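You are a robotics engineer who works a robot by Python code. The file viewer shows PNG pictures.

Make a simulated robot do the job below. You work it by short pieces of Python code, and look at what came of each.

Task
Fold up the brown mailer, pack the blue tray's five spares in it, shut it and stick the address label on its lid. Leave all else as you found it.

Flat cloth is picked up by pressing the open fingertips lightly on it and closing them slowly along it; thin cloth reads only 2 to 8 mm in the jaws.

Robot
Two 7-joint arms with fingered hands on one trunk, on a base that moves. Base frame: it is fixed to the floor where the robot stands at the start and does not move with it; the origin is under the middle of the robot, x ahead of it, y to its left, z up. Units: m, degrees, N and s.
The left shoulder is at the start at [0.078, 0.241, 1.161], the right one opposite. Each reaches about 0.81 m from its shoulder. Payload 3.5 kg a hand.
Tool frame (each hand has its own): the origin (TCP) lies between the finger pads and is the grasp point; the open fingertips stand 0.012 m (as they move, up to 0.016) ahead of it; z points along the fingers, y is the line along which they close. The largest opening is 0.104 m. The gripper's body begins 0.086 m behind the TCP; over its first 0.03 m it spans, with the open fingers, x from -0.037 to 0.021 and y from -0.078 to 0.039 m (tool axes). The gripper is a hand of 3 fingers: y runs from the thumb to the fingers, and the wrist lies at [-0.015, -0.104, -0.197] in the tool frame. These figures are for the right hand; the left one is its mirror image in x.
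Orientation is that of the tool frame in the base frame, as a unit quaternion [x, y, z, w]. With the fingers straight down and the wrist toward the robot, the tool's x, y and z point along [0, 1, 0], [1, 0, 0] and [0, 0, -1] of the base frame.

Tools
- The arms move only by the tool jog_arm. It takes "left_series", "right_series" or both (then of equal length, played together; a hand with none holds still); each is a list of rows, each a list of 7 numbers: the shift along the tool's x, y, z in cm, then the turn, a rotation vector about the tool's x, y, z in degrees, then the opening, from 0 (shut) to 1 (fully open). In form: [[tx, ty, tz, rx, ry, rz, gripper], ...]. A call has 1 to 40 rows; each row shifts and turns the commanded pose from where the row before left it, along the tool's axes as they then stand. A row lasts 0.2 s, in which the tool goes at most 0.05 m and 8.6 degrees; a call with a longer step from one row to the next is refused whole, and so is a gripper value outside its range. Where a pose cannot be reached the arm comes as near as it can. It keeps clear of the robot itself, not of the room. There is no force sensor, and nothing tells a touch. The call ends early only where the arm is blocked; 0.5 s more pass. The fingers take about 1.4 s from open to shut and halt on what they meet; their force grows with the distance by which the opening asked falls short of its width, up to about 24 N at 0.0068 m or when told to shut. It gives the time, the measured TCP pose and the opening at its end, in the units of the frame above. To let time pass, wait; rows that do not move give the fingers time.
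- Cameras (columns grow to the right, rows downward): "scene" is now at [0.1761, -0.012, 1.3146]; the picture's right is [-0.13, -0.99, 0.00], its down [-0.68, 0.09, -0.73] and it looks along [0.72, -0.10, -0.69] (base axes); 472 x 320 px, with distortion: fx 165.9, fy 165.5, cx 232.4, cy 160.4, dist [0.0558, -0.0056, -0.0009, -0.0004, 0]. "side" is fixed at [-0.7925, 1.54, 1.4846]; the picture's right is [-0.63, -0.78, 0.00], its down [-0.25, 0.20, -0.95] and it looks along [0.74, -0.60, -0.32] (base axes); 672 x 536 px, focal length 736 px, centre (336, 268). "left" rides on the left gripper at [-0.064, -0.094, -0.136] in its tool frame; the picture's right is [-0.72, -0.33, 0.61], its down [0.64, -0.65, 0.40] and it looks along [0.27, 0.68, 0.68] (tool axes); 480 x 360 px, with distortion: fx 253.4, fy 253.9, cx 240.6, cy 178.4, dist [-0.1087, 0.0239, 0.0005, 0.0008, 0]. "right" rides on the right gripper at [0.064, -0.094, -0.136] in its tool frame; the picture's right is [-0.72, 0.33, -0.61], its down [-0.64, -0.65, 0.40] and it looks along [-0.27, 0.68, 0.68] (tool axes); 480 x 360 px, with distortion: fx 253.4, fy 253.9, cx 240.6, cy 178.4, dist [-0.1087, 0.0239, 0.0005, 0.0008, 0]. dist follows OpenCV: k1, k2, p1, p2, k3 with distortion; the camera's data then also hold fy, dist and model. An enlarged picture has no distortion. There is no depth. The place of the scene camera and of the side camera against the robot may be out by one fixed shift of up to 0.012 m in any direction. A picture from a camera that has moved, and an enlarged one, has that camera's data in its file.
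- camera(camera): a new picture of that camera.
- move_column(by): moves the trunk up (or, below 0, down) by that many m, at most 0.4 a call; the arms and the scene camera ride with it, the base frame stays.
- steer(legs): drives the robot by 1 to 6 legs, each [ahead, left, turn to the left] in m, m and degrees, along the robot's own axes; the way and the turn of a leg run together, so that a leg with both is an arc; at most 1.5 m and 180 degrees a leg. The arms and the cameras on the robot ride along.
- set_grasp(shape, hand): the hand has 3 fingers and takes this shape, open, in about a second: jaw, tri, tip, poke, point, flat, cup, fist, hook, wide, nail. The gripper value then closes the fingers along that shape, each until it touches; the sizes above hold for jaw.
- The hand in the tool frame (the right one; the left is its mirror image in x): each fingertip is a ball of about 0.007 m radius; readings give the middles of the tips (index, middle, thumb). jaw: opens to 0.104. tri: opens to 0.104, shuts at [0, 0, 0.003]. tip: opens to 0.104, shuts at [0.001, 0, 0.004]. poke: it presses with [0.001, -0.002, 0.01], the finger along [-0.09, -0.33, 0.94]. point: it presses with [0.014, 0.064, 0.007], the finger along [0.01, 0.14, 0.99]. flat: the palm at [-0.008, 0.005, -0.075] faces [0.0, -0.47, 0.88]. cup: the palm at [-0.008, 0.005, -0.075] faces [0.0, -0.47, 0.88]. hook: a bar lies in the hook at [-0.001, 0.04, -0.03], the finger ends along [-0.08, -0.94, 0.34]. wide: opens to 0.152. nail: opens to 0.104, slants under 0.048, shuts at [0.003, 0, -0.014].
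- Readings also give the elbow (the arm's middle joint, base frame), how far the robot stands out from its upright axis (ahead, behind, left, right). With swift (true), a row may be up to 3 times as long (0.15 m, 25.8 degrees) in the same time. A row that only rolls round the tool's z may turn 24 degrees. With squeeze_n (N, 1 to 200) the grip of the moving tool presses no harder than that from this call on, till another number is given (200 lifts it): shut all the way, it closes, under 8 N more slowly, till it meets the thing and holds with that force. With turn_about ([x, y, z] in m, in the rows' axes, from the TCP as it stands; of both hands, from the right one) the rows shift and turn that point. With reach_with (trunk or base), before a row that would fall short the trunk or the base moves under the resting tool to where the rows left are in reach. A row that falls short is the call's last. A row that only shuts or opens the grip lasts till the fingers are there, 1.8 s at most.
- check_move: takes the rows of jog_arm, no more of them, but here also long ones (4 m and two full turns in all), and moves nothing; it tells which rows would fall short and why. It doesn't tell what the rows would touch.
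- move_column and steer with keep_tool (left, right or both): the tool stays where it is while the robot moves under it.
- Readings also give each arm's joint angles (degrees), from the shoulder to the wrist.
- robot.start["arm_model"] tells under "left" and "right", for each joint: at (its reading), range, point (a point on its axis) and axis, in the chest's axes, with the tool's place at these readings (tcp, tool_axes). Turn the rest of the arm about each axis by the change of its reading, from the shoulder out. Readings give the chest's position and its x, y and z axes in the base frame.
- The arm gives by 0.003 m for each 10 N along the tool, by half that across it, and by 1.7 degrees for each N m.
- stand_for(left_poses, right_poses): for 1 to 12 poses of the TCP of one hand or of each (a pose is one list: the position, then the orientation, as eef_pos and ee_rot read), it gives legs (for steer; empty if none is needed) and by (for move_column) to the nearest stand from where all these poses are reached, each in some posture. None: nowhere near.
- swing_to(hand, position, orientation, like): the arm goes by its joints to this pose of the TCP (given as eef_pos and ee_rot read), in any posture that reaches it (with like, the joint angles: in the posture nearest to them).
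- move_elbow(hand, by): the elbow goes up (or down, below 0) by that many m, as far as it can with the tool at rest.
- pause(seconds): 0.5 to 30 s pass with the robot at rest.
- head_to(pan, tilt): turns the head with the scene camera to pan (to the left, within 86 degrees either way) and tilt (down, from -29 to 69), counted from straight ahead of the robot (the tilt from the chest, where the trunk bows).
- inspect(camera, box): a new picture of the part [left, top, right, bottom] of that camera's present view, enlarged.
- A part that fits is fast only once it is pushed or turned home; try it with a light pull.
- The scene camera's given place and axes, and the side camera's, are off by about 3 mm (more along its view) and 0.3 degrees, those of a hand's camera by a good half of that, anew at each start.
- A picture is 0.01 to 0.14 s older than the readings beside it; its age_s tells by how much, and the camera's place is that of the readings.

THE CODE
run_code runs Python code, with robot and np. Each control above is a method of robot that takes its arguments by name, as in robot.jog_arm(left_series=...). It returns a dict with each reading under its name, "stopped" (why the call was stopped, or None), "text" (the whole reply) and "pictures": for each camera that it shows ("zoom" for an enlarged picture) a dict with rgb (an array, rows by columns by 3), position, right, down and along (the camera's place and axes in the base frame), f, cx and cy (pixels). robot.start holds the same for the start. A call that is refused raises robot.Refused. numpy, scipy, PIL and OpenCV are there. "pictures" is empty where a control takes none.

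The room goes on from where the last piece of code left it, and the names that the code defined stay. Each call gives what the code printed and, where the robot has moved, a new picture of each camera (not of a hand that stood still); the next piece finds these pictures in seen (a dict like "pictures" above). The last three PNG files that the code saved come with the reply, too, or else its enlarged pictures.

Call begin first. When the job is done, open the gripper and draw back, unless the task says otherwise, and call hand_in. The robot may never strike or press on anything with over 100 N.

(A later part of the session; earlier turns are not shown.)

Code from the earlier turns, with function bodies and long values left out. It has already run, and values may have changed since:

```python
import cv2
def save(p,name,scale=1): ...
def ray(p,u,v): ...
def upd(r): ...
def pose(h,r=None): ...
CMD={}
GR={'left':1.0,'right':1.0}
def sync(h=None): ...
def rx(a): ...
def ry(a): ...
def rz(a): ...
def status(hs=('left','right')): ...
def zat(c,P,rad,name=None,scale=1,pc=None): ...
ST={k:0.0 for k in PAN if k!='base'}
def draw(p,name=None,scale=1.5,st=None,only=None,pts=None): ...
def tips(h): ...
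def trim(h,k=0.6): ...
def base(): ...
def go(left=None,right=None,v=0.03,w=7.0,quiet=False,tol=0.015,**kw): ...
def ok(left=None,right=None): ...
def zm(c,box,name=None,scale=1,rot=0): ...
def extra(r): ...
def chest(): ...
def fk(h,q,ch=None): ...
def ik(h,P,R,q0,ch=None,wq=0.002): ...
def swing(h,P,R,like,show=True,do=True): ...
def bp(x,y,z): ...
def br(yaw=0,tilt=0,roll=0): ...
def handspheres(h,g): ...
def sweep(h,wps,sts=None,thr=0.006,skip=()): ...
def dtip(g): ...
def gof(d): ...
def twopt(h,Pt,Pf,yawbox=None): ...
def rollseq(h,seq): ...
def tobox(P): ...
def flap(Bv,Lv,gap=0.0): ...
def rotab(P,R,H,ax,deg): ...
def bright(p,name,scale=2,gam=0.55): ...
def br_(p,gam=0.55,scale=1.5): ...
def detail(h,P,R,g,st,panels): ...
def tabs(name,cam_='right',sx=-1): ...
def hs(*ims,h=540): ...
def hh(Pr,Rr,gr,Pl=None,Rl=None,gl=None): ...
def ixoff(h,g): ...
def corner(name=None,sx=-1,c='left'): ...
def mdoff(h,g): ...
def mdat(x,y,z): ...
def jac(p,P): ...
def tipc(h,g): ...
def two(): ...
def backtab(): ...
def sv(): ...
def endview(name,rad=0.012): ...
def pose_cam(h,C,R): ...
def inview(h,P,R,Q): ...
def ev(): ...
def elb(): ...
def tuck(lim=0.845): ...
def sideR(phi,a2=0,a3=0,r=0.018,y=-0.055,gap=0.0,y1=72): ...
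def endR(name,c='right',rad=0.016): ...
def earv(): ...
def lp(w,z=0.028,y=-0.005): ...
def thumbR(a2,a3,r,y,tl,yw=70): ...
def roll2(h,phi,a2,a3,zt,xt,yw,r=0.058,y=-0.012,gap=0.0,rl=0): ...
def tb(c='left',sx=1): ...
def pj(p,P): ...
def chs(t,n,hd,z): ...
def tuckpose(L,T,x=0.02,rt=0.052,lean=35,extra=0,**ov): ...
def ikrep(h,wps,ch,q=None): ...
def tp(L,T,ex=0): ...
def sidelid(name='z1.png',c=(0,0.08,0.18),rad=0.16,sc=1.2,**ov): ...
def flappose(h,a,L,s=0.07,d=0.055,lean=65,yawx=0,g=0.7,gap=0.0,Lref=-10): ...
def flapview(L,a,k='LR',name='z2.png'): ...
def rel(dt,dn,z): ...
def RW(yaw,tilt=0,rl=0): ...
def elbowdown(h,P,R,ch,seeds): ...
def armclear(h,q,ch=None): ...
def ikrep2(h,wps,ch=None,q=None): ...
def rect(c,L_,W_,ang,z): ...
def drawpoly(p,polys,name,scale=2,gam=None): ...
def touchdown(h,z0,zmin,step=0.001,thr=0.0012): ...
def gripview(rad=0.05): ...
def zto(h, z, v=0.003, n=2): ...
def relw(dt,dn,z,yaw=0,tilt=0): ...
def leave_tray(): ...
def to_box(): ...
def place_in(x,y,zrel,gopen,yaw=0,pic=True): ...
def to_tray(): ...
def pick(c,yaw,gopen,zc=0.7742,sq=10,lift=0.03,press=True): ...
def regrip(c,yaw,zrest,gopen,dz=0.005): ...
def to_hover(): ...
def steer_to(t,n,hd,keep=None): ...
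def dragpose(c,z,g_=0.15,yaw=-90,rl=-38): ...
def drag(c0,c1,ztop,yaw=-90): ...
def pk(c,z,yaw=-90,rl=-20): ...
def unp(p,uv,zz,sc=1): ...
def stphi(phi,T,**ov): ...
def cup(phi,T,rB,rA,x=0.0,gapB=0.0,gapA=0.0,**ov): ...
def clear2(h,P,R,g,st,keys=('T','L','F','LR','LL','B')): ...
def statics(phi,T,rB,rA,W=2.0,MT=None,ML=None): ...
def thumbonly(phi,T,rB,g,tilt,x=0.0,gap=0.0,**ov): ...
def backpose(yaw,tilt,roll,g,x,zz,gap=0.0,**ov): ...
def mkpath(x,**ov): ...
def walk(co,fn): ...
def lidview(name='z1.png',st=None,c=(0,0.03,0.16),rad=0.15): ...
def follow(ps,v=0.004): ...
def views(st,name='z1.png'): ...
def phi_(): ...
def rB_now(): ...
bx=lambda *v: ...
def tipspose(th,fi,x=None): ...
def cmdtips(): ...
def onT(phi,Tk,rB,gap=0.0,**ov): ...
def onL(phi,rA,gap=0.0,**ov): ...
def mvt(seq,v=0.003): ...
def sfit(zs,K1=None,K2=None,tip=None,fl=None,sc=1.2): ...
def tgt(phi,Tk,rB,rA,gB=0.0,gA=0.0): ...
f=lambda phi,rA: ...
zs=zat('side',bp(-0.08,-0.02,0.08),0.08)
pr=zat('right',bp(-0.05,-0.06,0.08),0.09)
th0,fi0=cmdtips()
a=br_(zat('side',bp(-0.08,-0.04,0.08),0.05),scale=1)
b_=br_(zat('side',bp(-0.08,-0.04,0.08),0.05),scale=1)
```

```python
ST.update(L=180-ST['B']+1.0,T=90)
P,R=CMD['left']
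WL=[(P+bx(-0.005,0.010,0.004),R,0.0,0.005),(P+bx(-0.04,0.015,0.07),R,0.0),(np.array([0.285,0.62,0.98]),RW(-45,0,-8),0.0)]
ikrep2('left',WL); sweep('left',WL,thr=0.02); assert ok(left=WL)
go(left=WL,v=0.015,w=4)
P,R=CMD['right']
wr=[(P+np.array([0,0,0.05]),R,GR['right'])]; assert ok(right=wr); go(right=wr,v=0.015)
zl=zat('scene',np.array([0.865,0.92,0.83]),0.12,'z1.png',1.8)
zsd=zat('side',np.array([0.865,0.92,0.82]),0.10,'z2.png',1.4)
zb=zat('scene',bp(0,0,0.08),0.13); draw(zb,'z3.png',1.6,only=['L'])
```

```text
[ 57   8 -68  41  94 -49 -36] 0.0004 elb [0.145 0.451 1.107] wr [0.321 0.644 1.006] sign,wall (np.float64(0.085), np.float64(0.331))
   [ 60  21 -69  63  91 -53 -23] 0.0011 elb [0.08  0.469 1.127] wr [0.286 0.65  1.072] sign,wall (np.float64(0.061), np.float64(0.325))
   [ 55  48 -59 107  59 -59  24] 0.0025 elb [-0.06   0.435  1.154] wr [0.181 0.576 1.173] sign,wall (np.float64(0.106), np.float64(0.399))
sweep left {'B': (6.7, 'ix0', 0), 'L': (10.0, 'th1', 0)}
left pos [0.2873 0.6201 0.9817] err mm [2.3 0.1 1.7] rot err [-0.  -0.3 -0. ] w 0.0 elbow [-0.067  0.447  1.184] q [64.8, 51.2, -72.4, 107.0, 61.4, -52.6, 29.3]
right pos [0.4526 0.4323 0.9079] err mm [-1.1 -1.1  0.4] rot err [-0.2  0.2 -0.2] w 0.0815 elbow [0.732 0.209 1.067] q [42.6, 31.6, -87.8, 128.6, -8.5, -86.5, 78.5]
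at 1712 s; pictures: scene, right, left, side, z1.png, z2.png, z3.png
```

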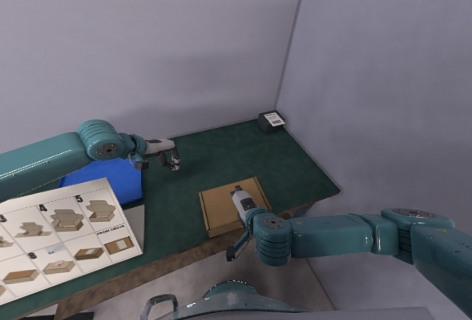

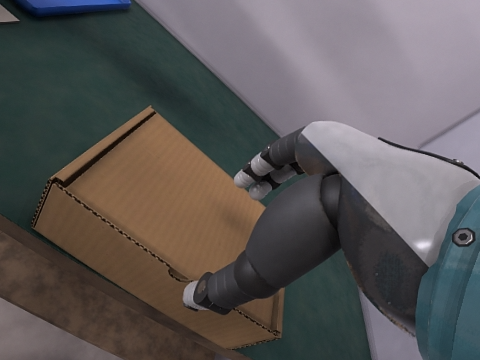

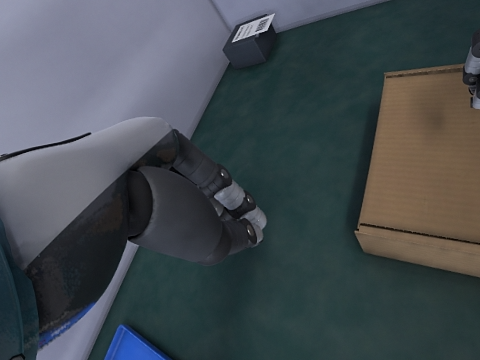

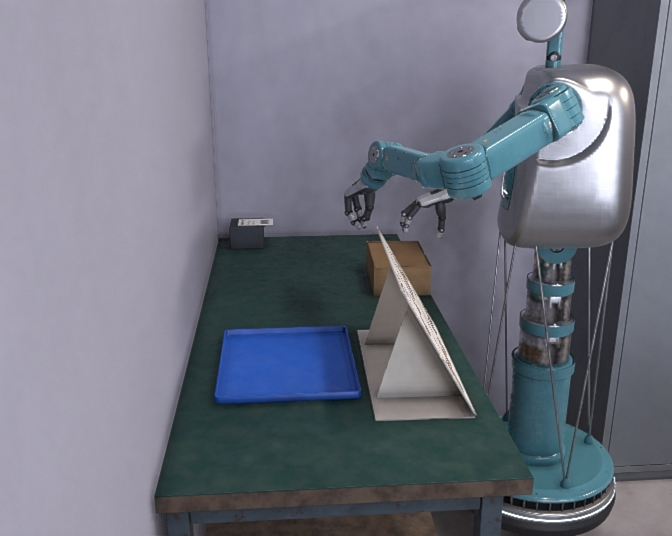

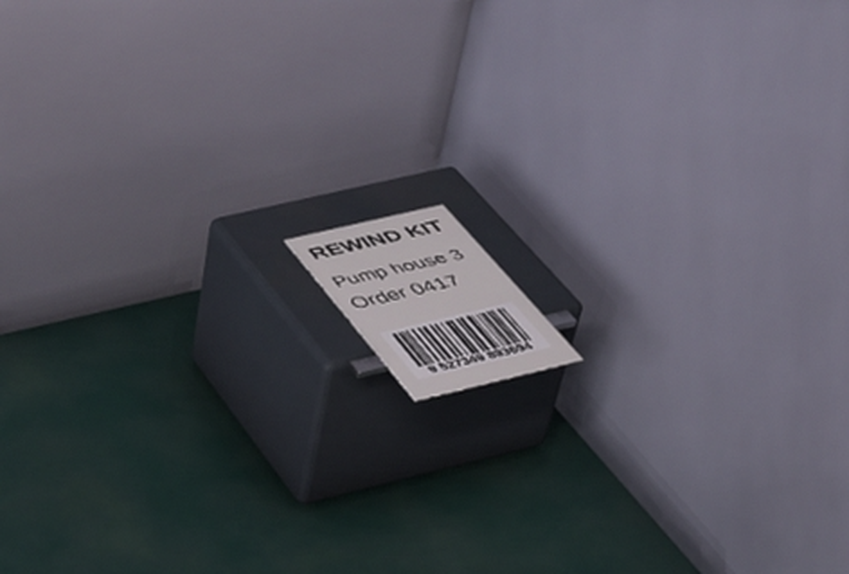

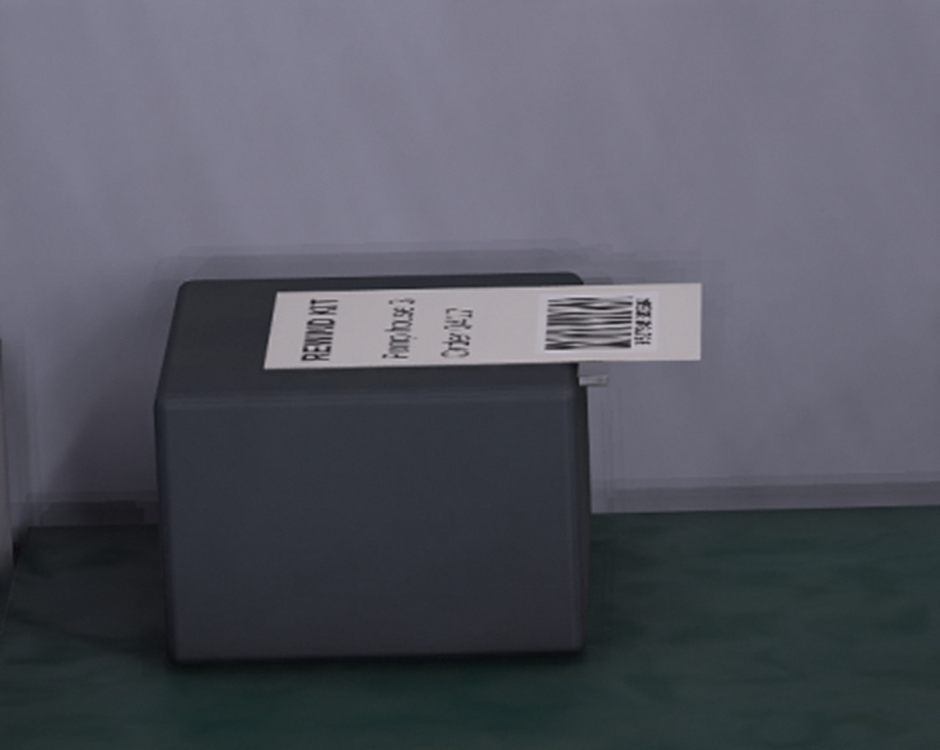

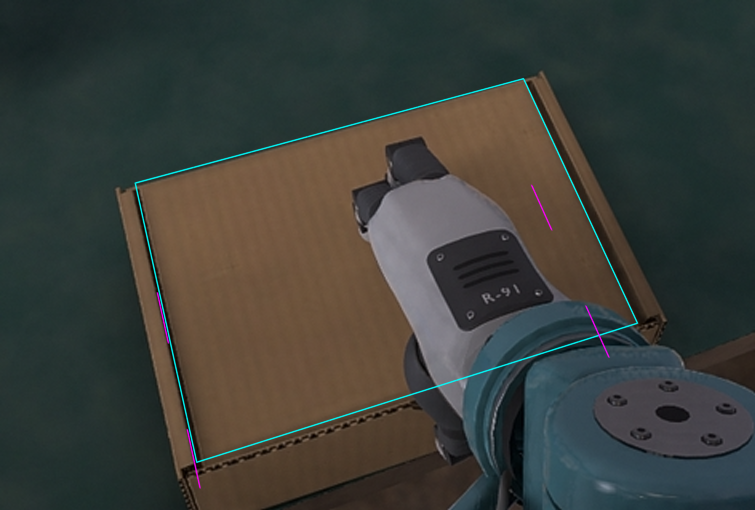

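```python
def s2(uv,sc): return tuple((np.array(uv,float)+0.5)/sc-0.5)
def tri2(obs):
    A=np.zeros((3,3));b_=np.zeros(3);Ls=[]
    for p,sc,uv in obs:
        d=np.array(ray(p,*s2(uv,sc))); 
        if d.shape!=(3,): d=np.array(d[1])
        d=d/np.linalg.norm(d); M=np.eye(3)-np.outer(d,d); A+=M; b_+=M@p['position']; Ls.append((M,p['position']))
    X=np.linalg.solve(A,b_); return X,[round(float(np.linalg.norm(M@(X-o))*1000),1) for M,o in Ls]
for nm_,a,b_ in [('BL',(284,239),(264,369)),('BR',(443,204),(276,292)),('FR',(583,360),(702,283)),('FL',(415,402),(701,360)),('dBL',(211,220),(158,402)),('dBR',(452,167),(183,281)),('dFR',(581,305),(578,273)),('dFL',(329,362),(580,395)),('barL',(356,374),(607,378))]:
    X,e=tri2([(zl,1.8,a),(zsd,1.4,b_)]); print(nm_,np.round(X,4),e)
```

```text
BL [0.8221 0.9731 0.8342] [1.5, 1.5]
BR [0.8976 0.9736 0.8347] [2.0, 2.0]
FR [0.8971 0.8587 0.8355] [1.6, 1.6]
FL [0.8222 0.8584 0.8345] [1.5, 1.5]
dBL [0.8011 0.9995 0.8315] [1.7, 1.7]
dBR [0.9167 0.9998 0.8329] [2.3, 2.3]
dFR [0.9169 0.8927 0.8336] [1.7, 1.7]
dFL [0.8015 0.891  0.8329] [0.4, 0.4]
barL [0.8093 0.8828 0.8335] [1.6, 1.6]
at 1712 s; pictures: none, as the robot has not moved
```

```python
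LAB=dict(t0=0.8222,t1=0.8973,n0=0.8585,n1=0.9733,z=0.8348)
steer_to(0.32,0.045,-12); sync('left'); sync('right'); status()
XC=0.0
def tp(y,zt=0.045,tilt=33,g_=0.85):
    R=br(0,tilt,0); return (bp(0.004,y,zt)-R@np.array([0,-dtip(g_)/2-0.002,0.0028]),R,g_)
wr=[tp(-0.10,0.09),tp(-0.097),tp(-0.0865)]
ikrep('right',wr,None); sweep('right',wr,thr=0.03); assert ok(right=wr+[tp(-0.045)])
go(right=wr,v=0.012,w=4); print([np.round(tobox(t_),4) for t_ in tips('right')])
go(right=[tp(-0.070)],v=0.003); print([np.round(tobox(t_),4) for t_ in tips('right')])
zs,pl=views(ST)
```

```text
base [  0.3201   0.0465 -11.6   ] None []
left pos [0.259  0.5595 0.9801] err mm [0. 0. 0.] rot err [0. 0. 0.] w 0.0 elbow [-0.081  0.365  1.183] q [64.8, 51.2, -72.5, 106.9, 61.5, -52.7, 29.1]
right pos [0.4362 0.3827 0.9074] err mm [0. 0. 0.] rot err [0. 0. 0.] w 0.0815 elbow [0.726 0.177 1.067] q [42.5, 31.6, -87.8, 128.6, -8.5, -86.5, 78.5]
   [ 40  32 -94 113 -38 -75  95] 0.0011 elb [0.73  0.164 1.061] wr [0.472 0.246 0.989]
   [ 37  30 -95 103 -42 -71 102] 0.0003 elb [0.716 0.161 1.049] wr [0.472 0.249 0.944]
   [ 38  29 -95 101 -41 -70 102] 0.0 elb [0.713 0.166 1.051] wr [0.472 0.26  0.944]
sweep right {'F': (0.8, 'th0', 14), 'L': (10.2, 'md0', 14), 'T': (7.2, 'th0', 14)}
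right pos [0.4625 0.456  0.8342] err mm [-1.   0.7 -1.5] rot err [-0.1  0.2 -0. ] w 0.0875 elbow [0.712 0.158 1.044] q [35.7, 29.3, -91.5, 101.4, -42.3, -67.8, 99.9]
[array([-0.0024,  0.0024,  0.0991]), array([0.0139, 0.0015, 0.0997]), array([ 0.0022, -0.0859,  0.0439])]
right pos [0.4633 0.471  0.8353] err mm [-0.7 -0.8 -0.4] rot err [-0.1  0.2 -0. ] w 0.0884 elbow [0.709 0.168 1.046] q [37.6, 28.3, -91.3, 99.0, -40.5, -66.2, 100.2]
[array([-0.002 ,  0.0174,  0.1002]), array([0.0143, 0.0165, 0.1008]), array([ 0.0022, -0.0705,  0.0445])]
at 1718 s; pictures: scene, right, left, side, z1.png, z2.png
```

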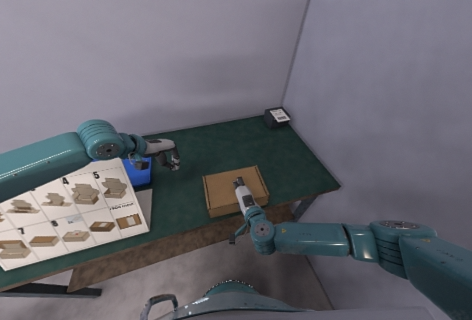

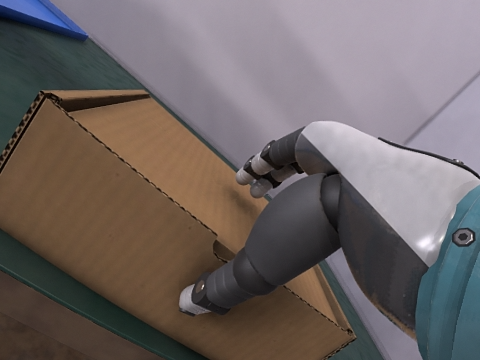

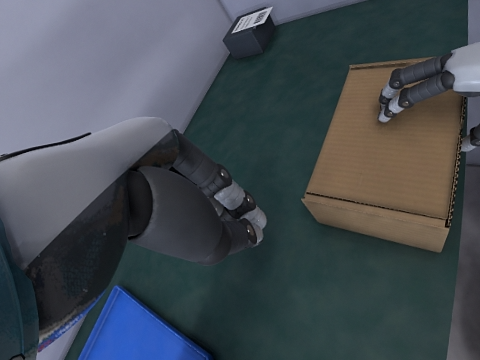

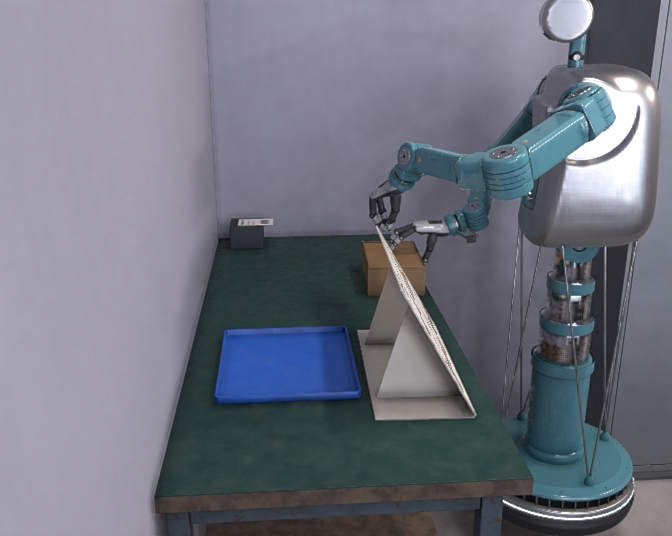

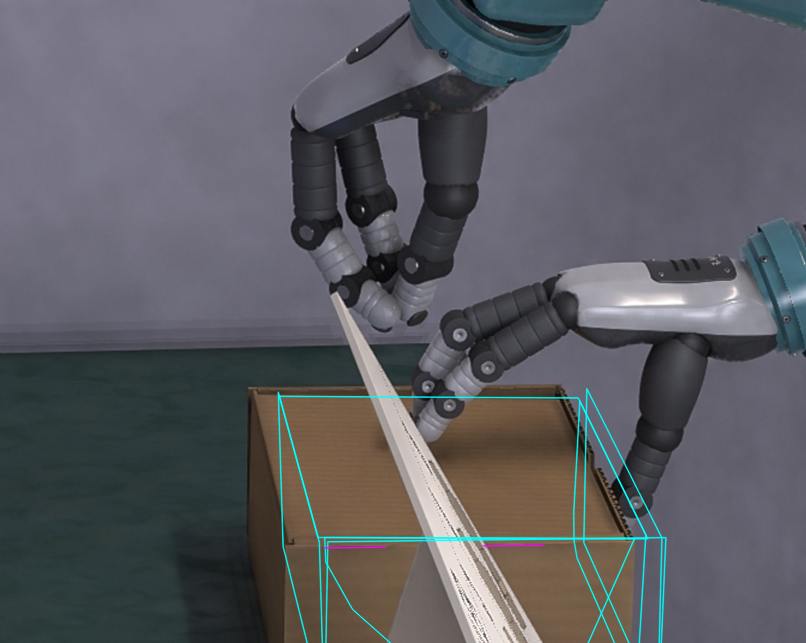

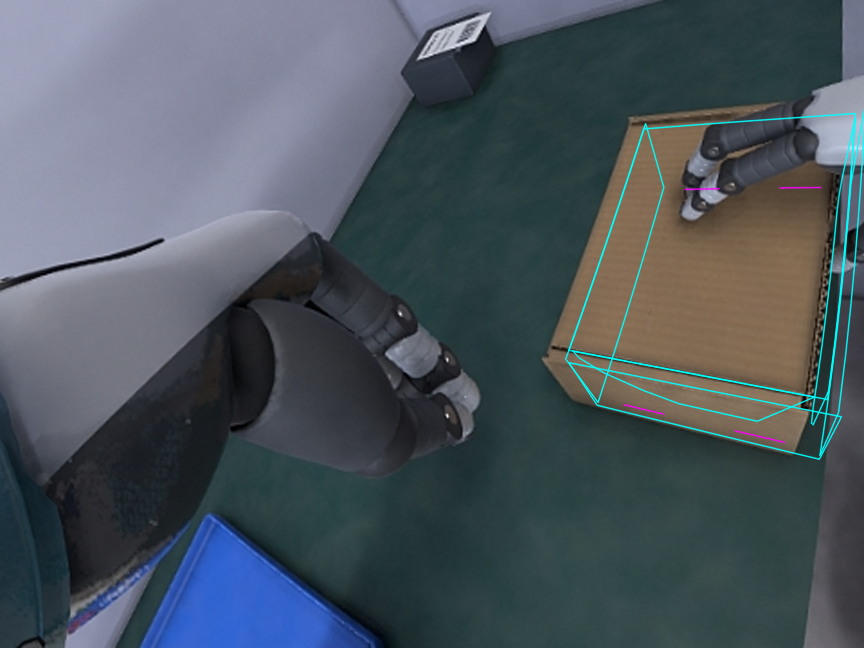

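```python
go(right=[tp(-0.045)],v=0.003,quiet=True); print([np.round(tobox(t_),4) for t_ in tips('right')])
wr=[tp(-0.058),tp(-0.062,0.11)]; assert ok(right=wr); go(right=wr,v=0.008,quiet=True)
wr=[(np.array([0.62,0.45,0.95]),RW(-10,20),0.25)]; assert ok(right=wr); go(right=wr,v=0.02,w=4)
ST['y']+=0.040
zb=zat('scene',bp(0,0,0.08),0.13); draw(zb,'z3.png',1.6,only=['L','L2','R2','F'])
zs=zat('side',bp(0,0,0.06),0.12); draw(zs,'z1.png',1.4,only=['L','L1','R2','F'])
pl=zat('left',bp(0,0,0.06),0.15); draw(pl,'z2.png',1.6,only=['L','L1','R2','F']);
```

```text
[array([-0.0021,  0.0419,  0.1008]), array([0.0142, 0.0411, 0.1014]), array([ 0.0029, -0.0449,  0.045 ])]
right pos [0.62   0.4503 0.949 ] err mm [-0.   0.3 -1. ] rot err [0.1 0.3 0.2] w 0.0302 elbow [0.828 0.122 1.158] q [49.2, 58.5, -80.0, 128.0, -3.5, -67.0, 85.2]
at 1726 s; pictures: scene, right, side, z3.png, z1.png, z2.png
```

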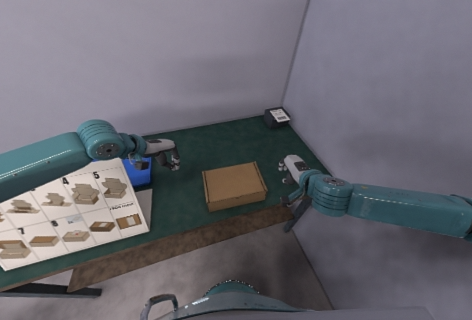

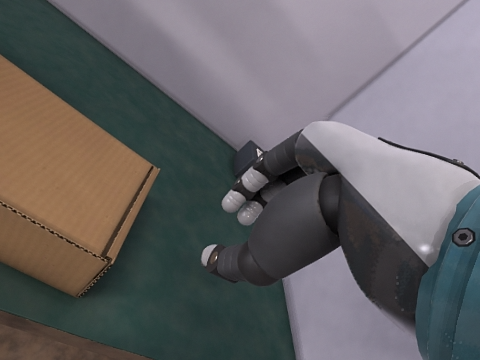

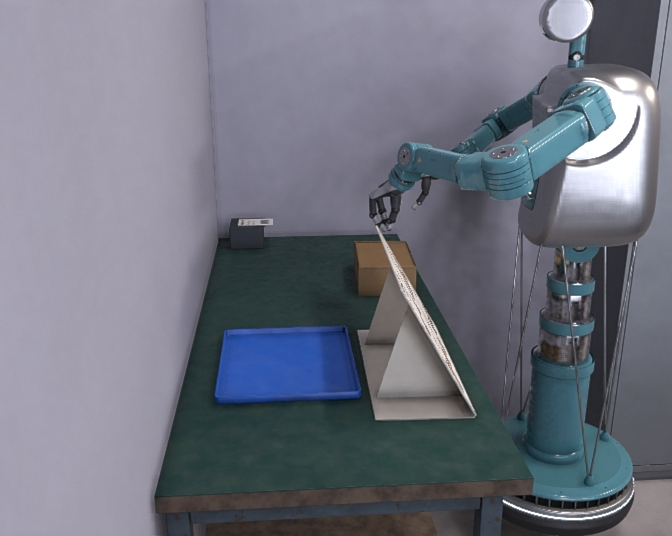

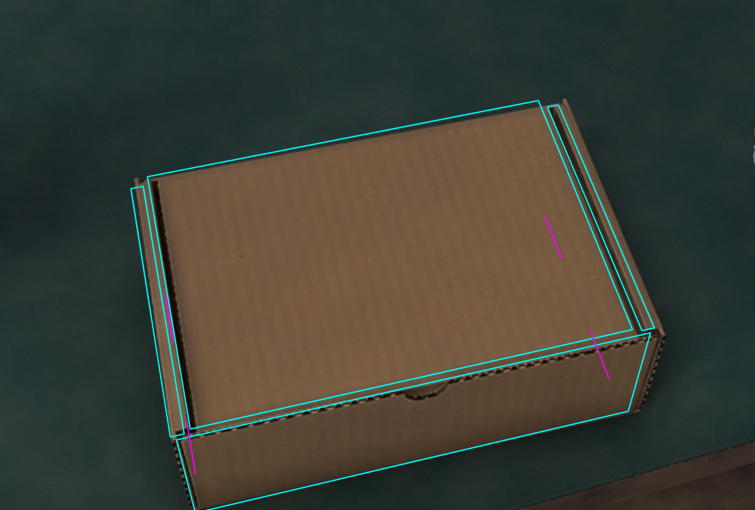

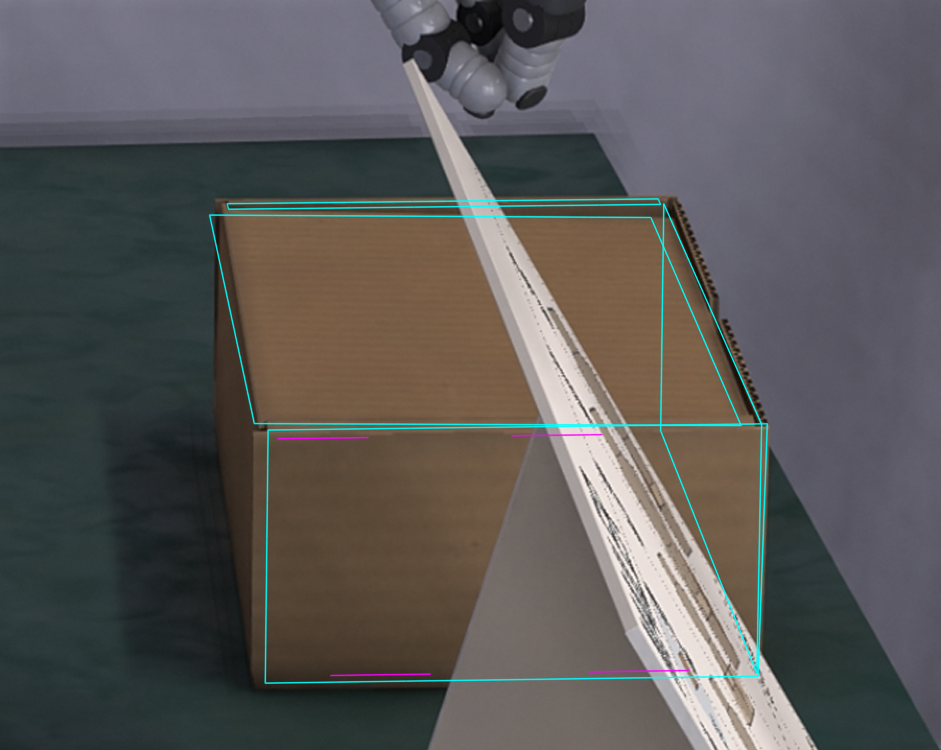

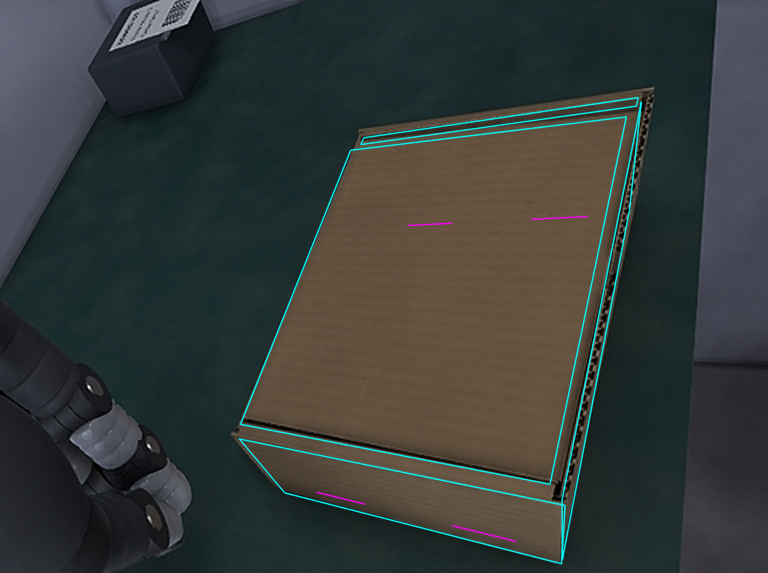

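```python
ST.update(B=89.5,L=91.5,x=ST['x']+0.002,y=ST['y']-0.001,yaw=-2.4)
def RS(yaw=0,al=0,rl=0):
    # palm-up pinch; al = pitch down about the bench x axis (applied last), yaw = hand's yaw in the label's plane
    R0=np.array([[1,0,0],[0,0,1],[0,-1,0.]])
    return rx(-al)@ry(rl)@rz(yaw)@R0
print(np.round(RS(),2))
PG=np.array([0.8595,0.868,LAB['z']])
for yaw in (-15,-25):
    nm,Cs,rs=handspheres('right',0.25); Xs=PG+Cs@RS(yaw).T
    print(yaw,'max t',round((Xs[:,0]+rs).max(),3),nm[(Xs[:,0]+rs).argmax()],'min z',round((Xs[:,2]-rs).min(),3))
for (t,n,hd,zc) in [(0.50,0.13,20,1.22),(0.47,0.13,25,1.22),(0.50,0.12,30,1.24),(0.45,0.13,15,1.18)]:
    ch=chs(t,n,hd,zc); print('==',t,n,hd,zc,np.round(fk('right',np.zeros(7),ch)[2][1],3))
    for q0 in ([40,10,0,50,0,-20,170],[40,10,0,50,0,-20,-170],[40,10,0,50,150,20,0],[40,10,0,50,-150,20,0],[40,10,0,50,90,20,90],[40,10,0,50,-90,20,-90]):
        q,e=ik('right',PG,RS(-20),np.array(q0,float),ch); pts=fk('right',q,ch)[2]
        print('  ',np.round(q).astype(int),round(e,3),np.round(pts[3],3),np.round(pts[5],3))
```

```text
[[ 1.  0.  0.]
 [ 0.  0.  1.]
 [ 0. -1.  0.]]
-15 max t 0.906 cam min z 0.78
-25 max t 0.879 cam min z 0.78
== 0.5 0.13 20 1.22 [0.704 0.272 1.218]
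   [ 35   0  48  71 -14 -38 172] 0.002 [0.67  0.431 0.962] [0.778 0.688 0.939]
   [  25   15   22   71  -11  -43 -158] 0.001 [0.748 0.41  0.951] [0.778 0.688 0.939]
   [ 40  -4  57  71 164  36 -17] 0.131 [0.648 0.443 0.974] [0.776 0.689 0.94 ]
   [  91   48 -147   71 -164   39  139] 0.241 [0.834 0.542 1.171] [0.776 0.69  0.941]
   [ 38  -2  54  71 164  37 -13] 0.143 [0.656 0.438 0.969] [0.776 0.689 0.94 ]
   [  89    7  147   69 -164   28 -145] 0.905 [0.653 0.564 1.154] [0.767 0.69  0.932]
== 0.47 0.13 25 1.22 [0.661 0.289 1.218]
   [ 29   8  50  73  -6 -41 172] 0.001 [0.664 0.432 0.951] [0.778 0.688 0.939]
   [  18   21   29   73   -3  -42 -161] 0.001 [0.736 0.411 0.951] [0.778 0.688 0.939]
   [ 53  -2  84  72 164  37 -43] 1.09 [0.585 0.497 1.011] [0.769 0.698 0.948]
   [  89   61 -140   73 -164   37  131] 1.094 [0.825 0.54  1.173] [0.77  0.699 0.949]
   [ 52  -2  83  72 164  37 -42] 1.091 [0.586 0.495 1.008] [0.769 0.698 0.948]
   [  12   44   -3   73    2  -42 -122] 0.004 [0.83  0.42  1.003] [0.778 0.688 0.939]
== 0.5 0.12 30 1.24 [0.679 0.291 1.238]
   [ 29   7  56  71  -8 -37 172] 0.001 [0.668 0.432 0.97 ] [0.778 0.688 0.939]
   [  16   19   33   71   -7  -39 -158] 0.001 [0.741 0.412 0.967] [0.778 0.688 0.939]
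   [ 32   5  59  70 164  35  -7] 0.913 [0.651 0.442 0.977] [0.766 0.694 0.94 ]
   [  83   17  147   69 -164   31 -141] 1.224 [0.635 0.577 1.15 ] [0.763 0.689 0.928]
   [ 32   5  58  69 164  35  -6] 0.913 [0.654 0.441 0.976] [0.766 0.694 0.939]
   [   8   40    3   71   -3  -41 -121] 0.004 [0.83  0.422 1.011] [0.778 0.688 0.939]
== 0.45 0.13 15 1.18 [0.663 0.264 1.177]
   [ 38   5  41  73  -9 -46 172] 0.001 [0.663 0.433 0.926] [0.778 0.688 0.939]
   [  29   20   18   73   -3  -48 -163] 0.001 [0.737 0.411 0.923] [0.778 0.688 0.939]
   [ 63  -9  84  73 164  39 -53] 0.093 [0.583 0.498 1.003] [0.777 0.689 0.94 ]
   [  73   61 -100   73 -164   40  101] 0.137 [0.865 0.476 1.099] [0.778 0.689 0.941]
   [ 61  -8  81  73 164  39 -49] 0.115 [0.585 0.494 0.996] [0.777 0.689 0.94 ]
   [  71   61  -97   73 -164   40   99] 0.155 [0.866 0.473 1.095] [0.778 0.689 0.941]
at 1726 s; pictures: none, as the robot has not moved
```

```python
def placepose(yaw,al,gz=0.0,yl=0.0,xl=0.0,grip=0.0095):
    # far edge of the label on the lid at its final place (label centre at box xl,yl), label inclined by al
    far=bp(xl,yl+0.0575,0.0835+gz); Rl_=rz(ST['yaw'])@rx(-al)
    return far-Rl_@np.array([0,0.115-grip,0]), rz(ST['yaw'])@RS(yaw,al)
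for yaw in (-20,-30,-40):
    print('yaw',yaw); q=np.array([25,15,22,71,-11,-43,-150.])
    for (t,n,hd,zc),ps in [((0.50,0.13,20,1.22),[(PG,RS(yaw)),(PG+[-0.02,-0.06,0.08],RS(yaw))]),((0.42,0.06,5,1.22),[(np.array([0.62,0.62,0.93]),RS(yaw))]),((0.33,0.03,-12,1.24),[(bp(0,-0.05,0.16),RS(yaw,5)),placepose(yaw,25)]),((0.28,0.03,-12,1.24),[placepose(yaw,25)])]:
        q=ikrep('right',ps,chs(t,n,hd,zc),q)
```

```text
yaw -20
   [  24   17   19   71  -10  -43 -155] 0.0001 elb [0.759 0.409 0.953] wr [0.778 0.688 0.939]
   [  14   14   20  102   -8  -64 -157] 0.0007 elb [0.762 0.361 0.934] wr [0.758 0.628 1.019]
   [  11   -9  -11  114  -36  -73 -151] 0.0009 elb [0.597 0.19  0.924] wr [0.538 0.44  1.034]
   [   2  -19  -36  106  -48  -73 -146] 0.0006 elb [0.466 0.065 0.957] wr [0.379 0.318 1.039]
   [  16  -23  -31   93  -39  -93 -149] 0.0007 elb [0.463 0.133 0.974] wr [0.375 0.384 1.058]
   [  15  -18  -27   99  -35  -94 -155] 0.0002 elb [0.438 0.129 0.963] wr [0.375 0.384 1.058]
yaw -30
   [  29   12   21   67  -26  -46 -142] 0.0007 elb [0.728 0.426 0.958] wr [0.748 0.705 0.939]
   [  20    8   21   98  -22  -66 -151] 0.0008 elb [0.722 0.378 0.934] wr [0.728 0.645 1.019]
   [  14  -15  -11  107  -48  -75 -142] 0.0008 elb [0.566 0.202 0.934] wr [0.508 0.457 1.034]
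   [   5  -23  -37   98  -57  -78 -134] 0.0006 elb [0.451 0.084 0.967] wr [0.349 0.335 1.038]
   [  22  -23  -36   84  -41  -99 -136] 0.001 elb [0.467 0.158 0.983] wr [0.345 0.401 1.051]
   [  21  -17  -32   91  -38  -99 -141] 0.0003 elb [0.444 0.152 0.97 ] wr [0.345 0.401 1.051]
yaw -40
   [  35   12   18   59  -39  -51 -126] 0.0017 elb [0.714 0.449 0.972] wr [0.721 0.727 0.939]
   [  25    6   18   93  -33  -70 -140] 0.0009 elb [0.704 0.398 0.942] wr [0.701 0.667 1.019]
   [  19  -17  -12  100  -56  -80 -131] 0.0006 elb [0.555 0.224 0.943] wr [0.482 0.479 1.034]
   [  13  -23  -41   89  -59  -89 -121] 0.0007 elb [0.457 0.119 0.972] wr [0.322 0.356 1.036]
   [  30  -23  -40   72  -38 -105 -122] 0.0013 elb [0.472 0.191 0.999] wr [0.32  0.422 1.042]
   [  28  -16  -38   81  -36 -105 -127] 0.0003 elb [0.454 0.183 0.983] wr [0.32  0.422 1.042]
at 1726 s; pictures: none, as the robot has not moved
```

```python
w=[relw(-0.17,0.40,0.97,-5)+(0.0,)]
ikrep2('left',w); assert ok(left=w); go(left=w,v=0.02,w=5,quiet=True)
upd(robot.move_elbow(hand='left',by=-0.10)); sync('left')
steer_to(0.20,-0.10,0); sync('left'); sync('right')
r=upd(robot.move_column(by=-0.05)); sync('left'); sync('right'); status(); print(chest()[0])
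b0=base(); Pt=np.array([b0[0]+0.28,b0[1]+0.52,0.98]); 
swing('right',Pt,RS(-35),[15,5,10,105,-30,-70,-145],do=False)
```

```text
[ 54  52 -72 134  27 -84  72] 0.0018 elb [-0.088  0.344  1.154] wr [0.19  0.377 1.167] sign,wall (np.float64(0.222), np.float64(0.598))
base [ 0.2005 -0.0999 -0.1   ] None []
left pos [0.0297 0.3    0.9199] err mm [0. 0. 0.] rot err [0. 0. 0.] w 0.0 elbow [-0.179  0.044  0.977] q [19.3, 29.5, -30.5, 136.2, 12.8, -98.3, 38.7]
right pos [0.4131 0.3557 0.901 ] err mm [0. 0. 0.] rot err [0. 0. 0.] w 0.0268 elbow [0.651 0.02  1.024] q [17.3, 48.3, -40.9, 130.1, -3.5, -66.5, 60.1]
[ 0.1989 -0.0647  1.2327]
target q [  15.  -10.  -10.  116.  -41.  -83. -148.] err 0.0
0.0 thumb [0.415 0.299 0.879] finger [0.411 0.412 0.92 ] elbow [0.652 0.018 1.024] wrist [0.434 0.191 1.05 ]
0.17 thumb [0.447 0.332 0.901] finger [0.404 0.437 0.941] elbow [0.615 0.024 0.993] wrist [0.414 0.208 1.058]
0.33 thumb [0.48  0.357 0.938] finger [0.41  0.453 0.953] elbow [0.573 0.028 0.969] wrist [0.397 0.223 1.066]
0.5 thumb [0.504 0.372 0.982] finger [0.427 0.461 0.956] elbow [0.528 0.03  0.951] wrist [0.384 0.237 1.074]
0.67 thumb [0.512 0.384 1.022] finger [0.449 0.457 0.95 ] elbow [0.48  0.031 0.94 ] wrist [0.373 0.249 1.08 ]
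0.83 thumb [0.504 0.4   1.044] finger [0.469 0.443 0.938] elbow [0.432 0.03  0.937] wrist [0.364 0.259 1.084]
1.0 thumb [0.48 0.42 1.04] finger [0.48 0.42 0.92] elbow [0.384 0.028 0.942] wrist [0.355 0.267 1.084]
at 1732 s; pictures: scene, right, left, side
```

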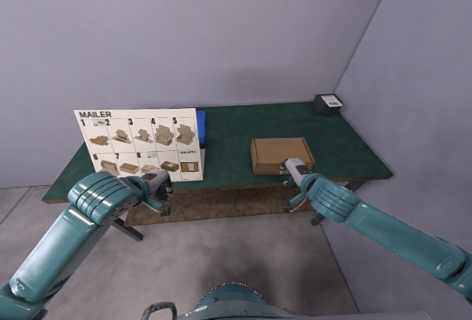

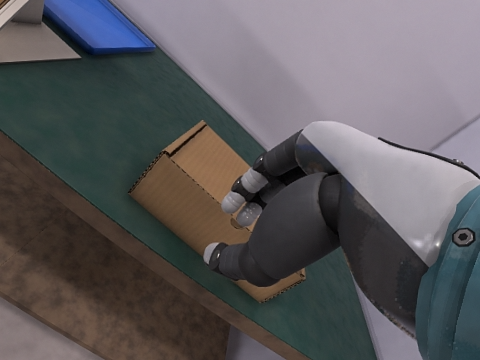

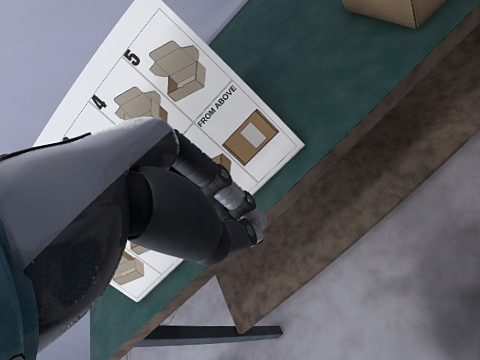

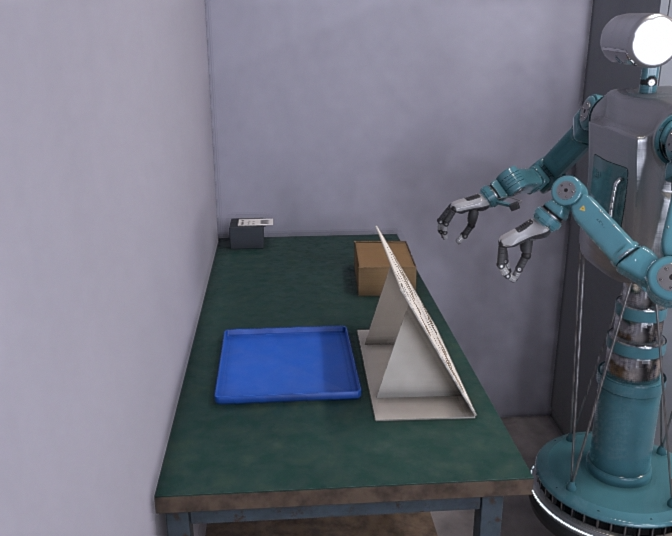

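```python
zg=zm('left',[170,70,330,200],'z1.png',1.8)
zg2=zm('scene',[140,145,215,190],'z2.png',1.8)
Pt=np.array([b0[0]+0.33,b0[1]+0.50,0.98])
swing('right',Pt,RS(-35),[15,5,10,105,-30,-70,-145],show=False)
```

```text
target q [  11.   -4.   -5.  123.  -34.  -83. -152.] err 0.0
None []
right pos [0.53   0.4006 0.9797] err mm [-0.4  0.5 -0.3] rot err [ 0.2 -0.  -0.2] w 0.0268 elbow [0.654 0.135 1.122] q [64.1, 51.7, -83.7, 122.9, 12.0, -99.7, -75.8]
at 1735 s; pictures: scene, right, side, z1.png, z2.png
```

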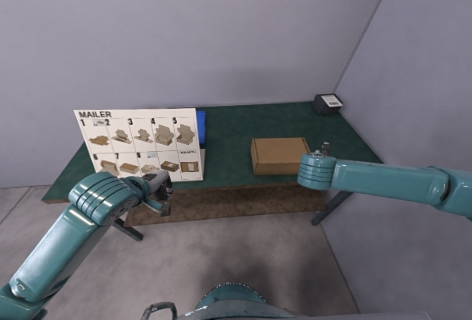

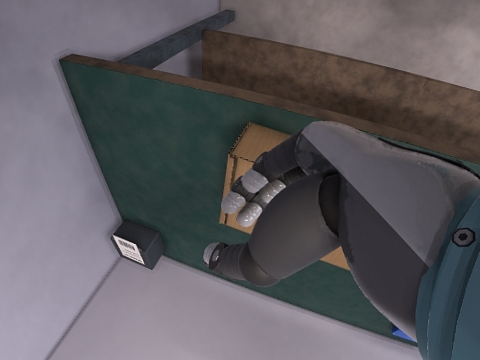

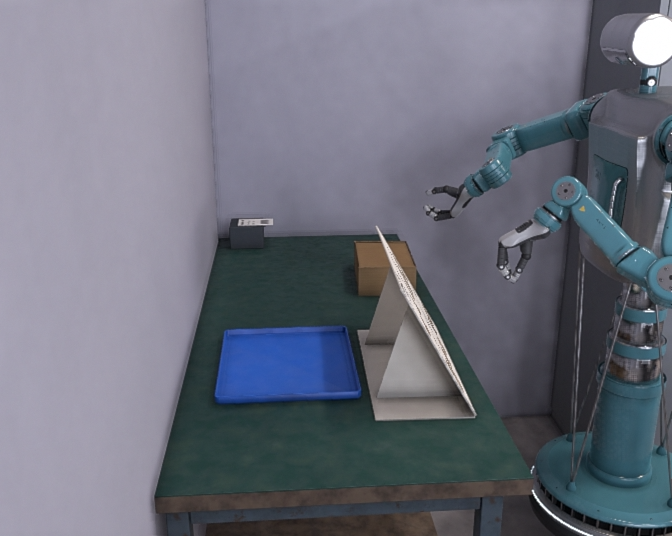

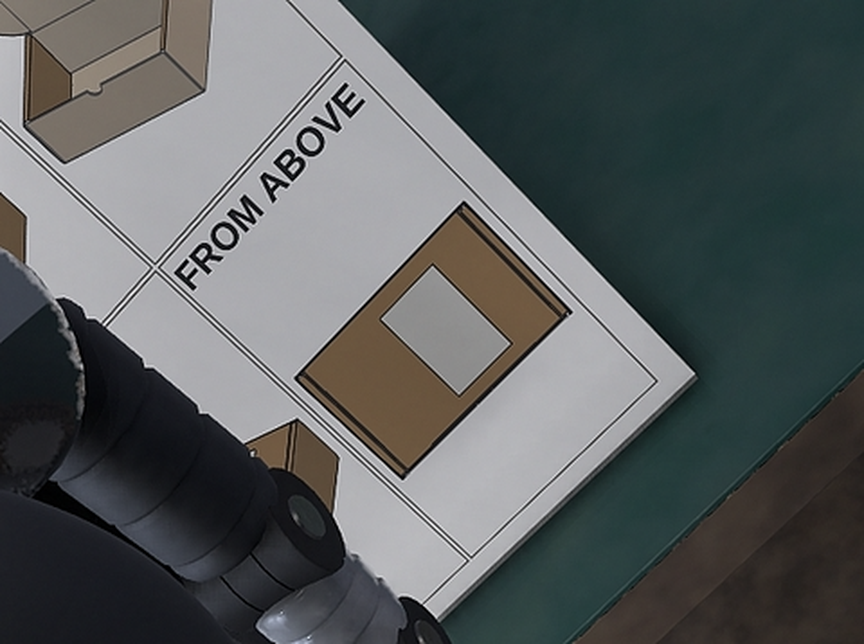

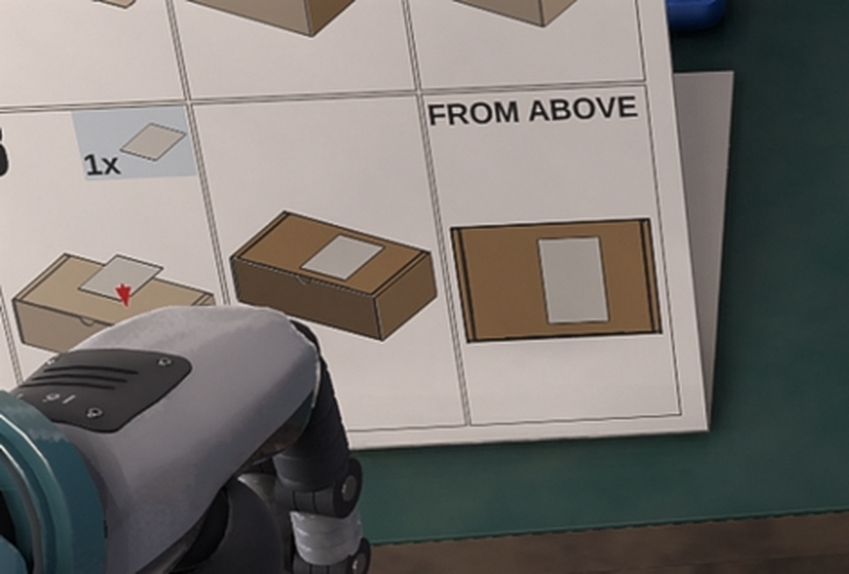

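```python
SL_=(0.44,0.12,22); YW=-25
w=[relw(-0.13,0.38,0.94,-5)+(0.0,)]; assert ok(left=w); go(left=w,v=0.02,quiet=True)
steer_to(0.20,-0.10,22); sync('left'); sync('right')
b0=base(); off=np.array([b0[0]-SL_[0],b0[1]-SL_[1],0])
wr=[(PG+[0,-0.07,0.115]+off,RS(YW),0.25)]
ikrep('right',wr,None); assert ok(right=wr); go(right=wr,v=0.02,w=4)
r=upd(robot.move_elbow(hand='right',by=-0.15)); sync('right'); status(('right',))
wr=[(PG+[0,-0.06,0.0]+off,RS(YW),0.25),(PG+off,RS(YW),0.25)]
ikrep('right',wr,None); print(ok(right=wr), off)
```

```text
base [ 0.1992 -0.1008 21.6   ] None []
   [ 61  83 -85  98  17 -54 -78] 0.0012 elb [0.653 0.202 1.195] wr [0.522 0.405 1.054]
right pos [0.6191 0.5776 0.9505] err mm [0.4 0.3 0.7] rot err [0.1 0.  0.2] w 0.0268 elbow [0.653 0.201 1.196] q [55.9, 83.0, -80.1, 98.6, 16.3, -53.6, -78.7]
right pos [0.619  0.5777 0.9505] err mm [0. 0. 0.] rot err [0. 0. 0.] w 0.0268 elbow [0.616 0.142 1.042] q [1.2, 51.1, 7.2, 98.3, 9.1, -62.4, -122.8]
   [   8   40    0   77   -4  -45 -120] 0.0009 elb [0.566 0.146 1.002] wr [0.522 0.415 0.939]
   [  25   38   -6   56   -3  -38 -126] 0.0008 elb [0.53  0.205 1.014] wr [0.522 0.475 0.939]
True [-0.2408 -0.2208  0.    ]
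at 1744 s; pictures: scene, right, left, side
```

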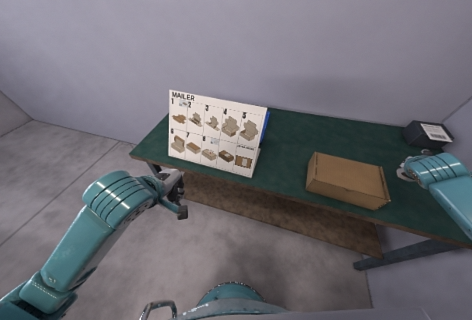

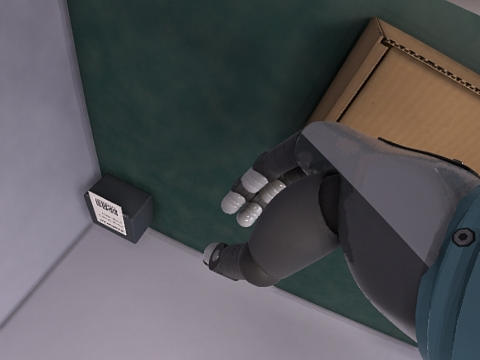

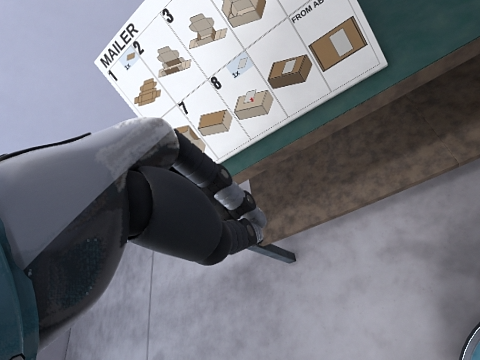

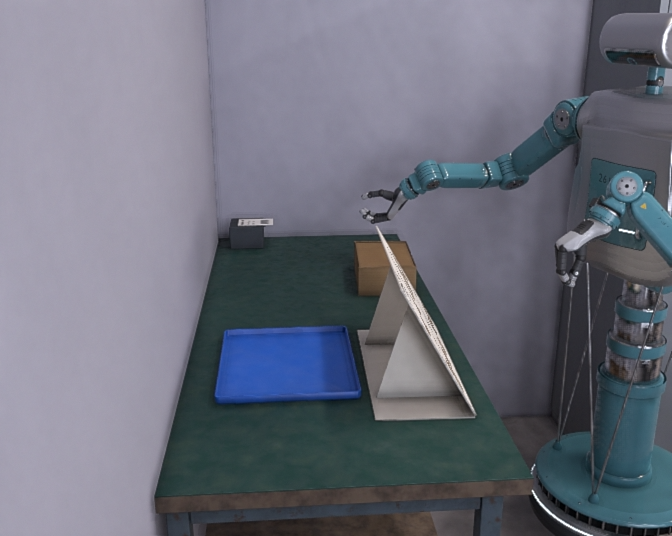

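```python
r=upd(robot.move_elbow(hand='right',by=-0.05)); sync('right')
steer_to(0.37,0.11,22); sync('left'); sync('right')
upd(robot.head_to(pan=-50,tilt=38))
b0=base(); off=np.array([b0[0]-SL_[0],b0[1]-SL_[1],0])
wr=[(PG+[0,-0.045,0.06]+off,RS(YW),0.25),(PG+[0,-0.04,0.0]+off,RS(YW),0.25)]
ikrep('right',wr,None); sweep('right',wr,thr=0.06); assert ok(right=wr)
go(right=wr,v=0.015,w=4)
print(off,[np.round(t_,4) for t_ in tips('right')])
```

```text
base [ 0.3658  0.1078 21.8   ] None []
   [  10   34   14   85   -1  -54 -139] 0.0004 elb [0.711 0.36  0.986] wr [0.689 0.639 0.999]
   [  13   30   12   72   -6  -43 -136] 0.0005 elb [0.691 0.367 0.978] wr [0.689 0.644 0.939]
sweep right {'table': (20.3, 'md2', 12)}
right pos [0.7851 0.8163 0.8346] err mm [-0.6  0.  -0.2] rot err [0. 0. 0.] w 0.0268 elbow [0.694 0.368 0.98 ] q [13.1, 30.8, 10.9, 72.0, -5.9, -42.7, -135.1]
[-0.0739 -0.0118  0.    ] [array([0.7923, 0.8179, 0.8143]), array([0.7766, 0.8248, 0.8144]), array([0.7867, 0.8196, 0.855 ])]
at 1751 s; pictures: scene, right, left, side
```

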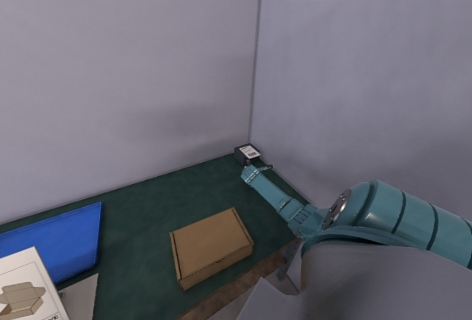

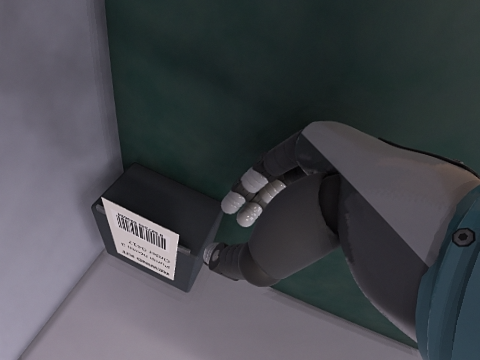

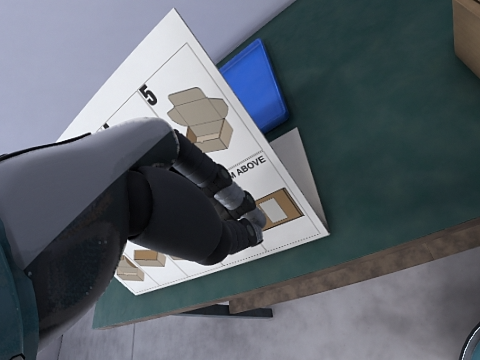

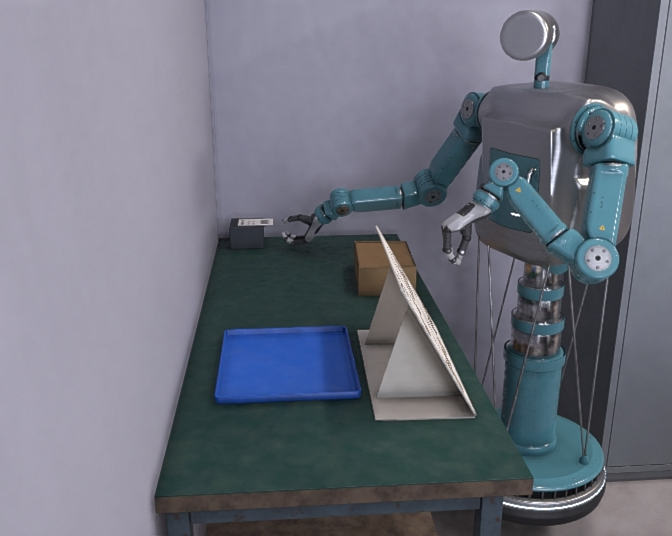

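```python
steer_to(0.44,0.118,22); sync('left'); sync('right'); status(('right',))
wr=[(PG+[0,-0.032,0.0],RS(YW),0.22)]; assert ok(right=wr); go(right=wr,v=0.008); upd(robot.pause(seconds=0.5)); trim('right')
def labrect(): return np.array([[LAB['t0'],LAB['n0'],LAB['z']],[LAB['t1'],LAB['n0'],LAB['z']],[LAB['t1'],LAB['n1'],LAB['z']],[LAB['t0'],LAB['n1'],LAB['z']]])
zr=zat('right',np.array([0.86,0.88,0.835]),0.07); drawpoly(zr,[labrect()],'z1.png',1.8)
zsd=zat('side',np.array([0.86,0.87,0.83]),0.07); im=drawpoly(zsd,[labrect()],None,1.4)
for t_ in tips('right'):
    uv=(pj(zsd,t_)+0.5)*1.4-0.5; cv2.drawMarker(im,(int(uv[0]),int(uv[1])),(255,0,0),cv2.MARKER_CROSS,13,1)
save(im,'z2.png'); print([np.round(t_,4) for t_ in tips('right')])
```

```text
base [ 0.4404  0.1213 21.9   ] None []
right pos [0.8599 0.8272 0.8342] err mm [0. 0. 0.] rot err [0. 0. 0.] w 0.0268 elbow [0.766 0.377 0.98 ] q [13.2, 30.8, 10.9, 72.0, -5.9, -42.8, -135.1]
right pos [0.8575 0.8353 0.8358] err mm [-2.  -0.7  1. ] rot err [-0.  0.  0.] w 0.023 elbow [0.764 0.385 0.983] q [15.4, 31.1, 10.0, 69.5, -5.9, -42.2, -135.4]
[array([0.8654, 0.8363, 0.8182]), array([0.8494, 0.8436, 0.8171]), array([0.8593, 0.8383, 0.8565])]
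at 1753 s; pictures: scene, right, left, side, z1.png, z2.png
```

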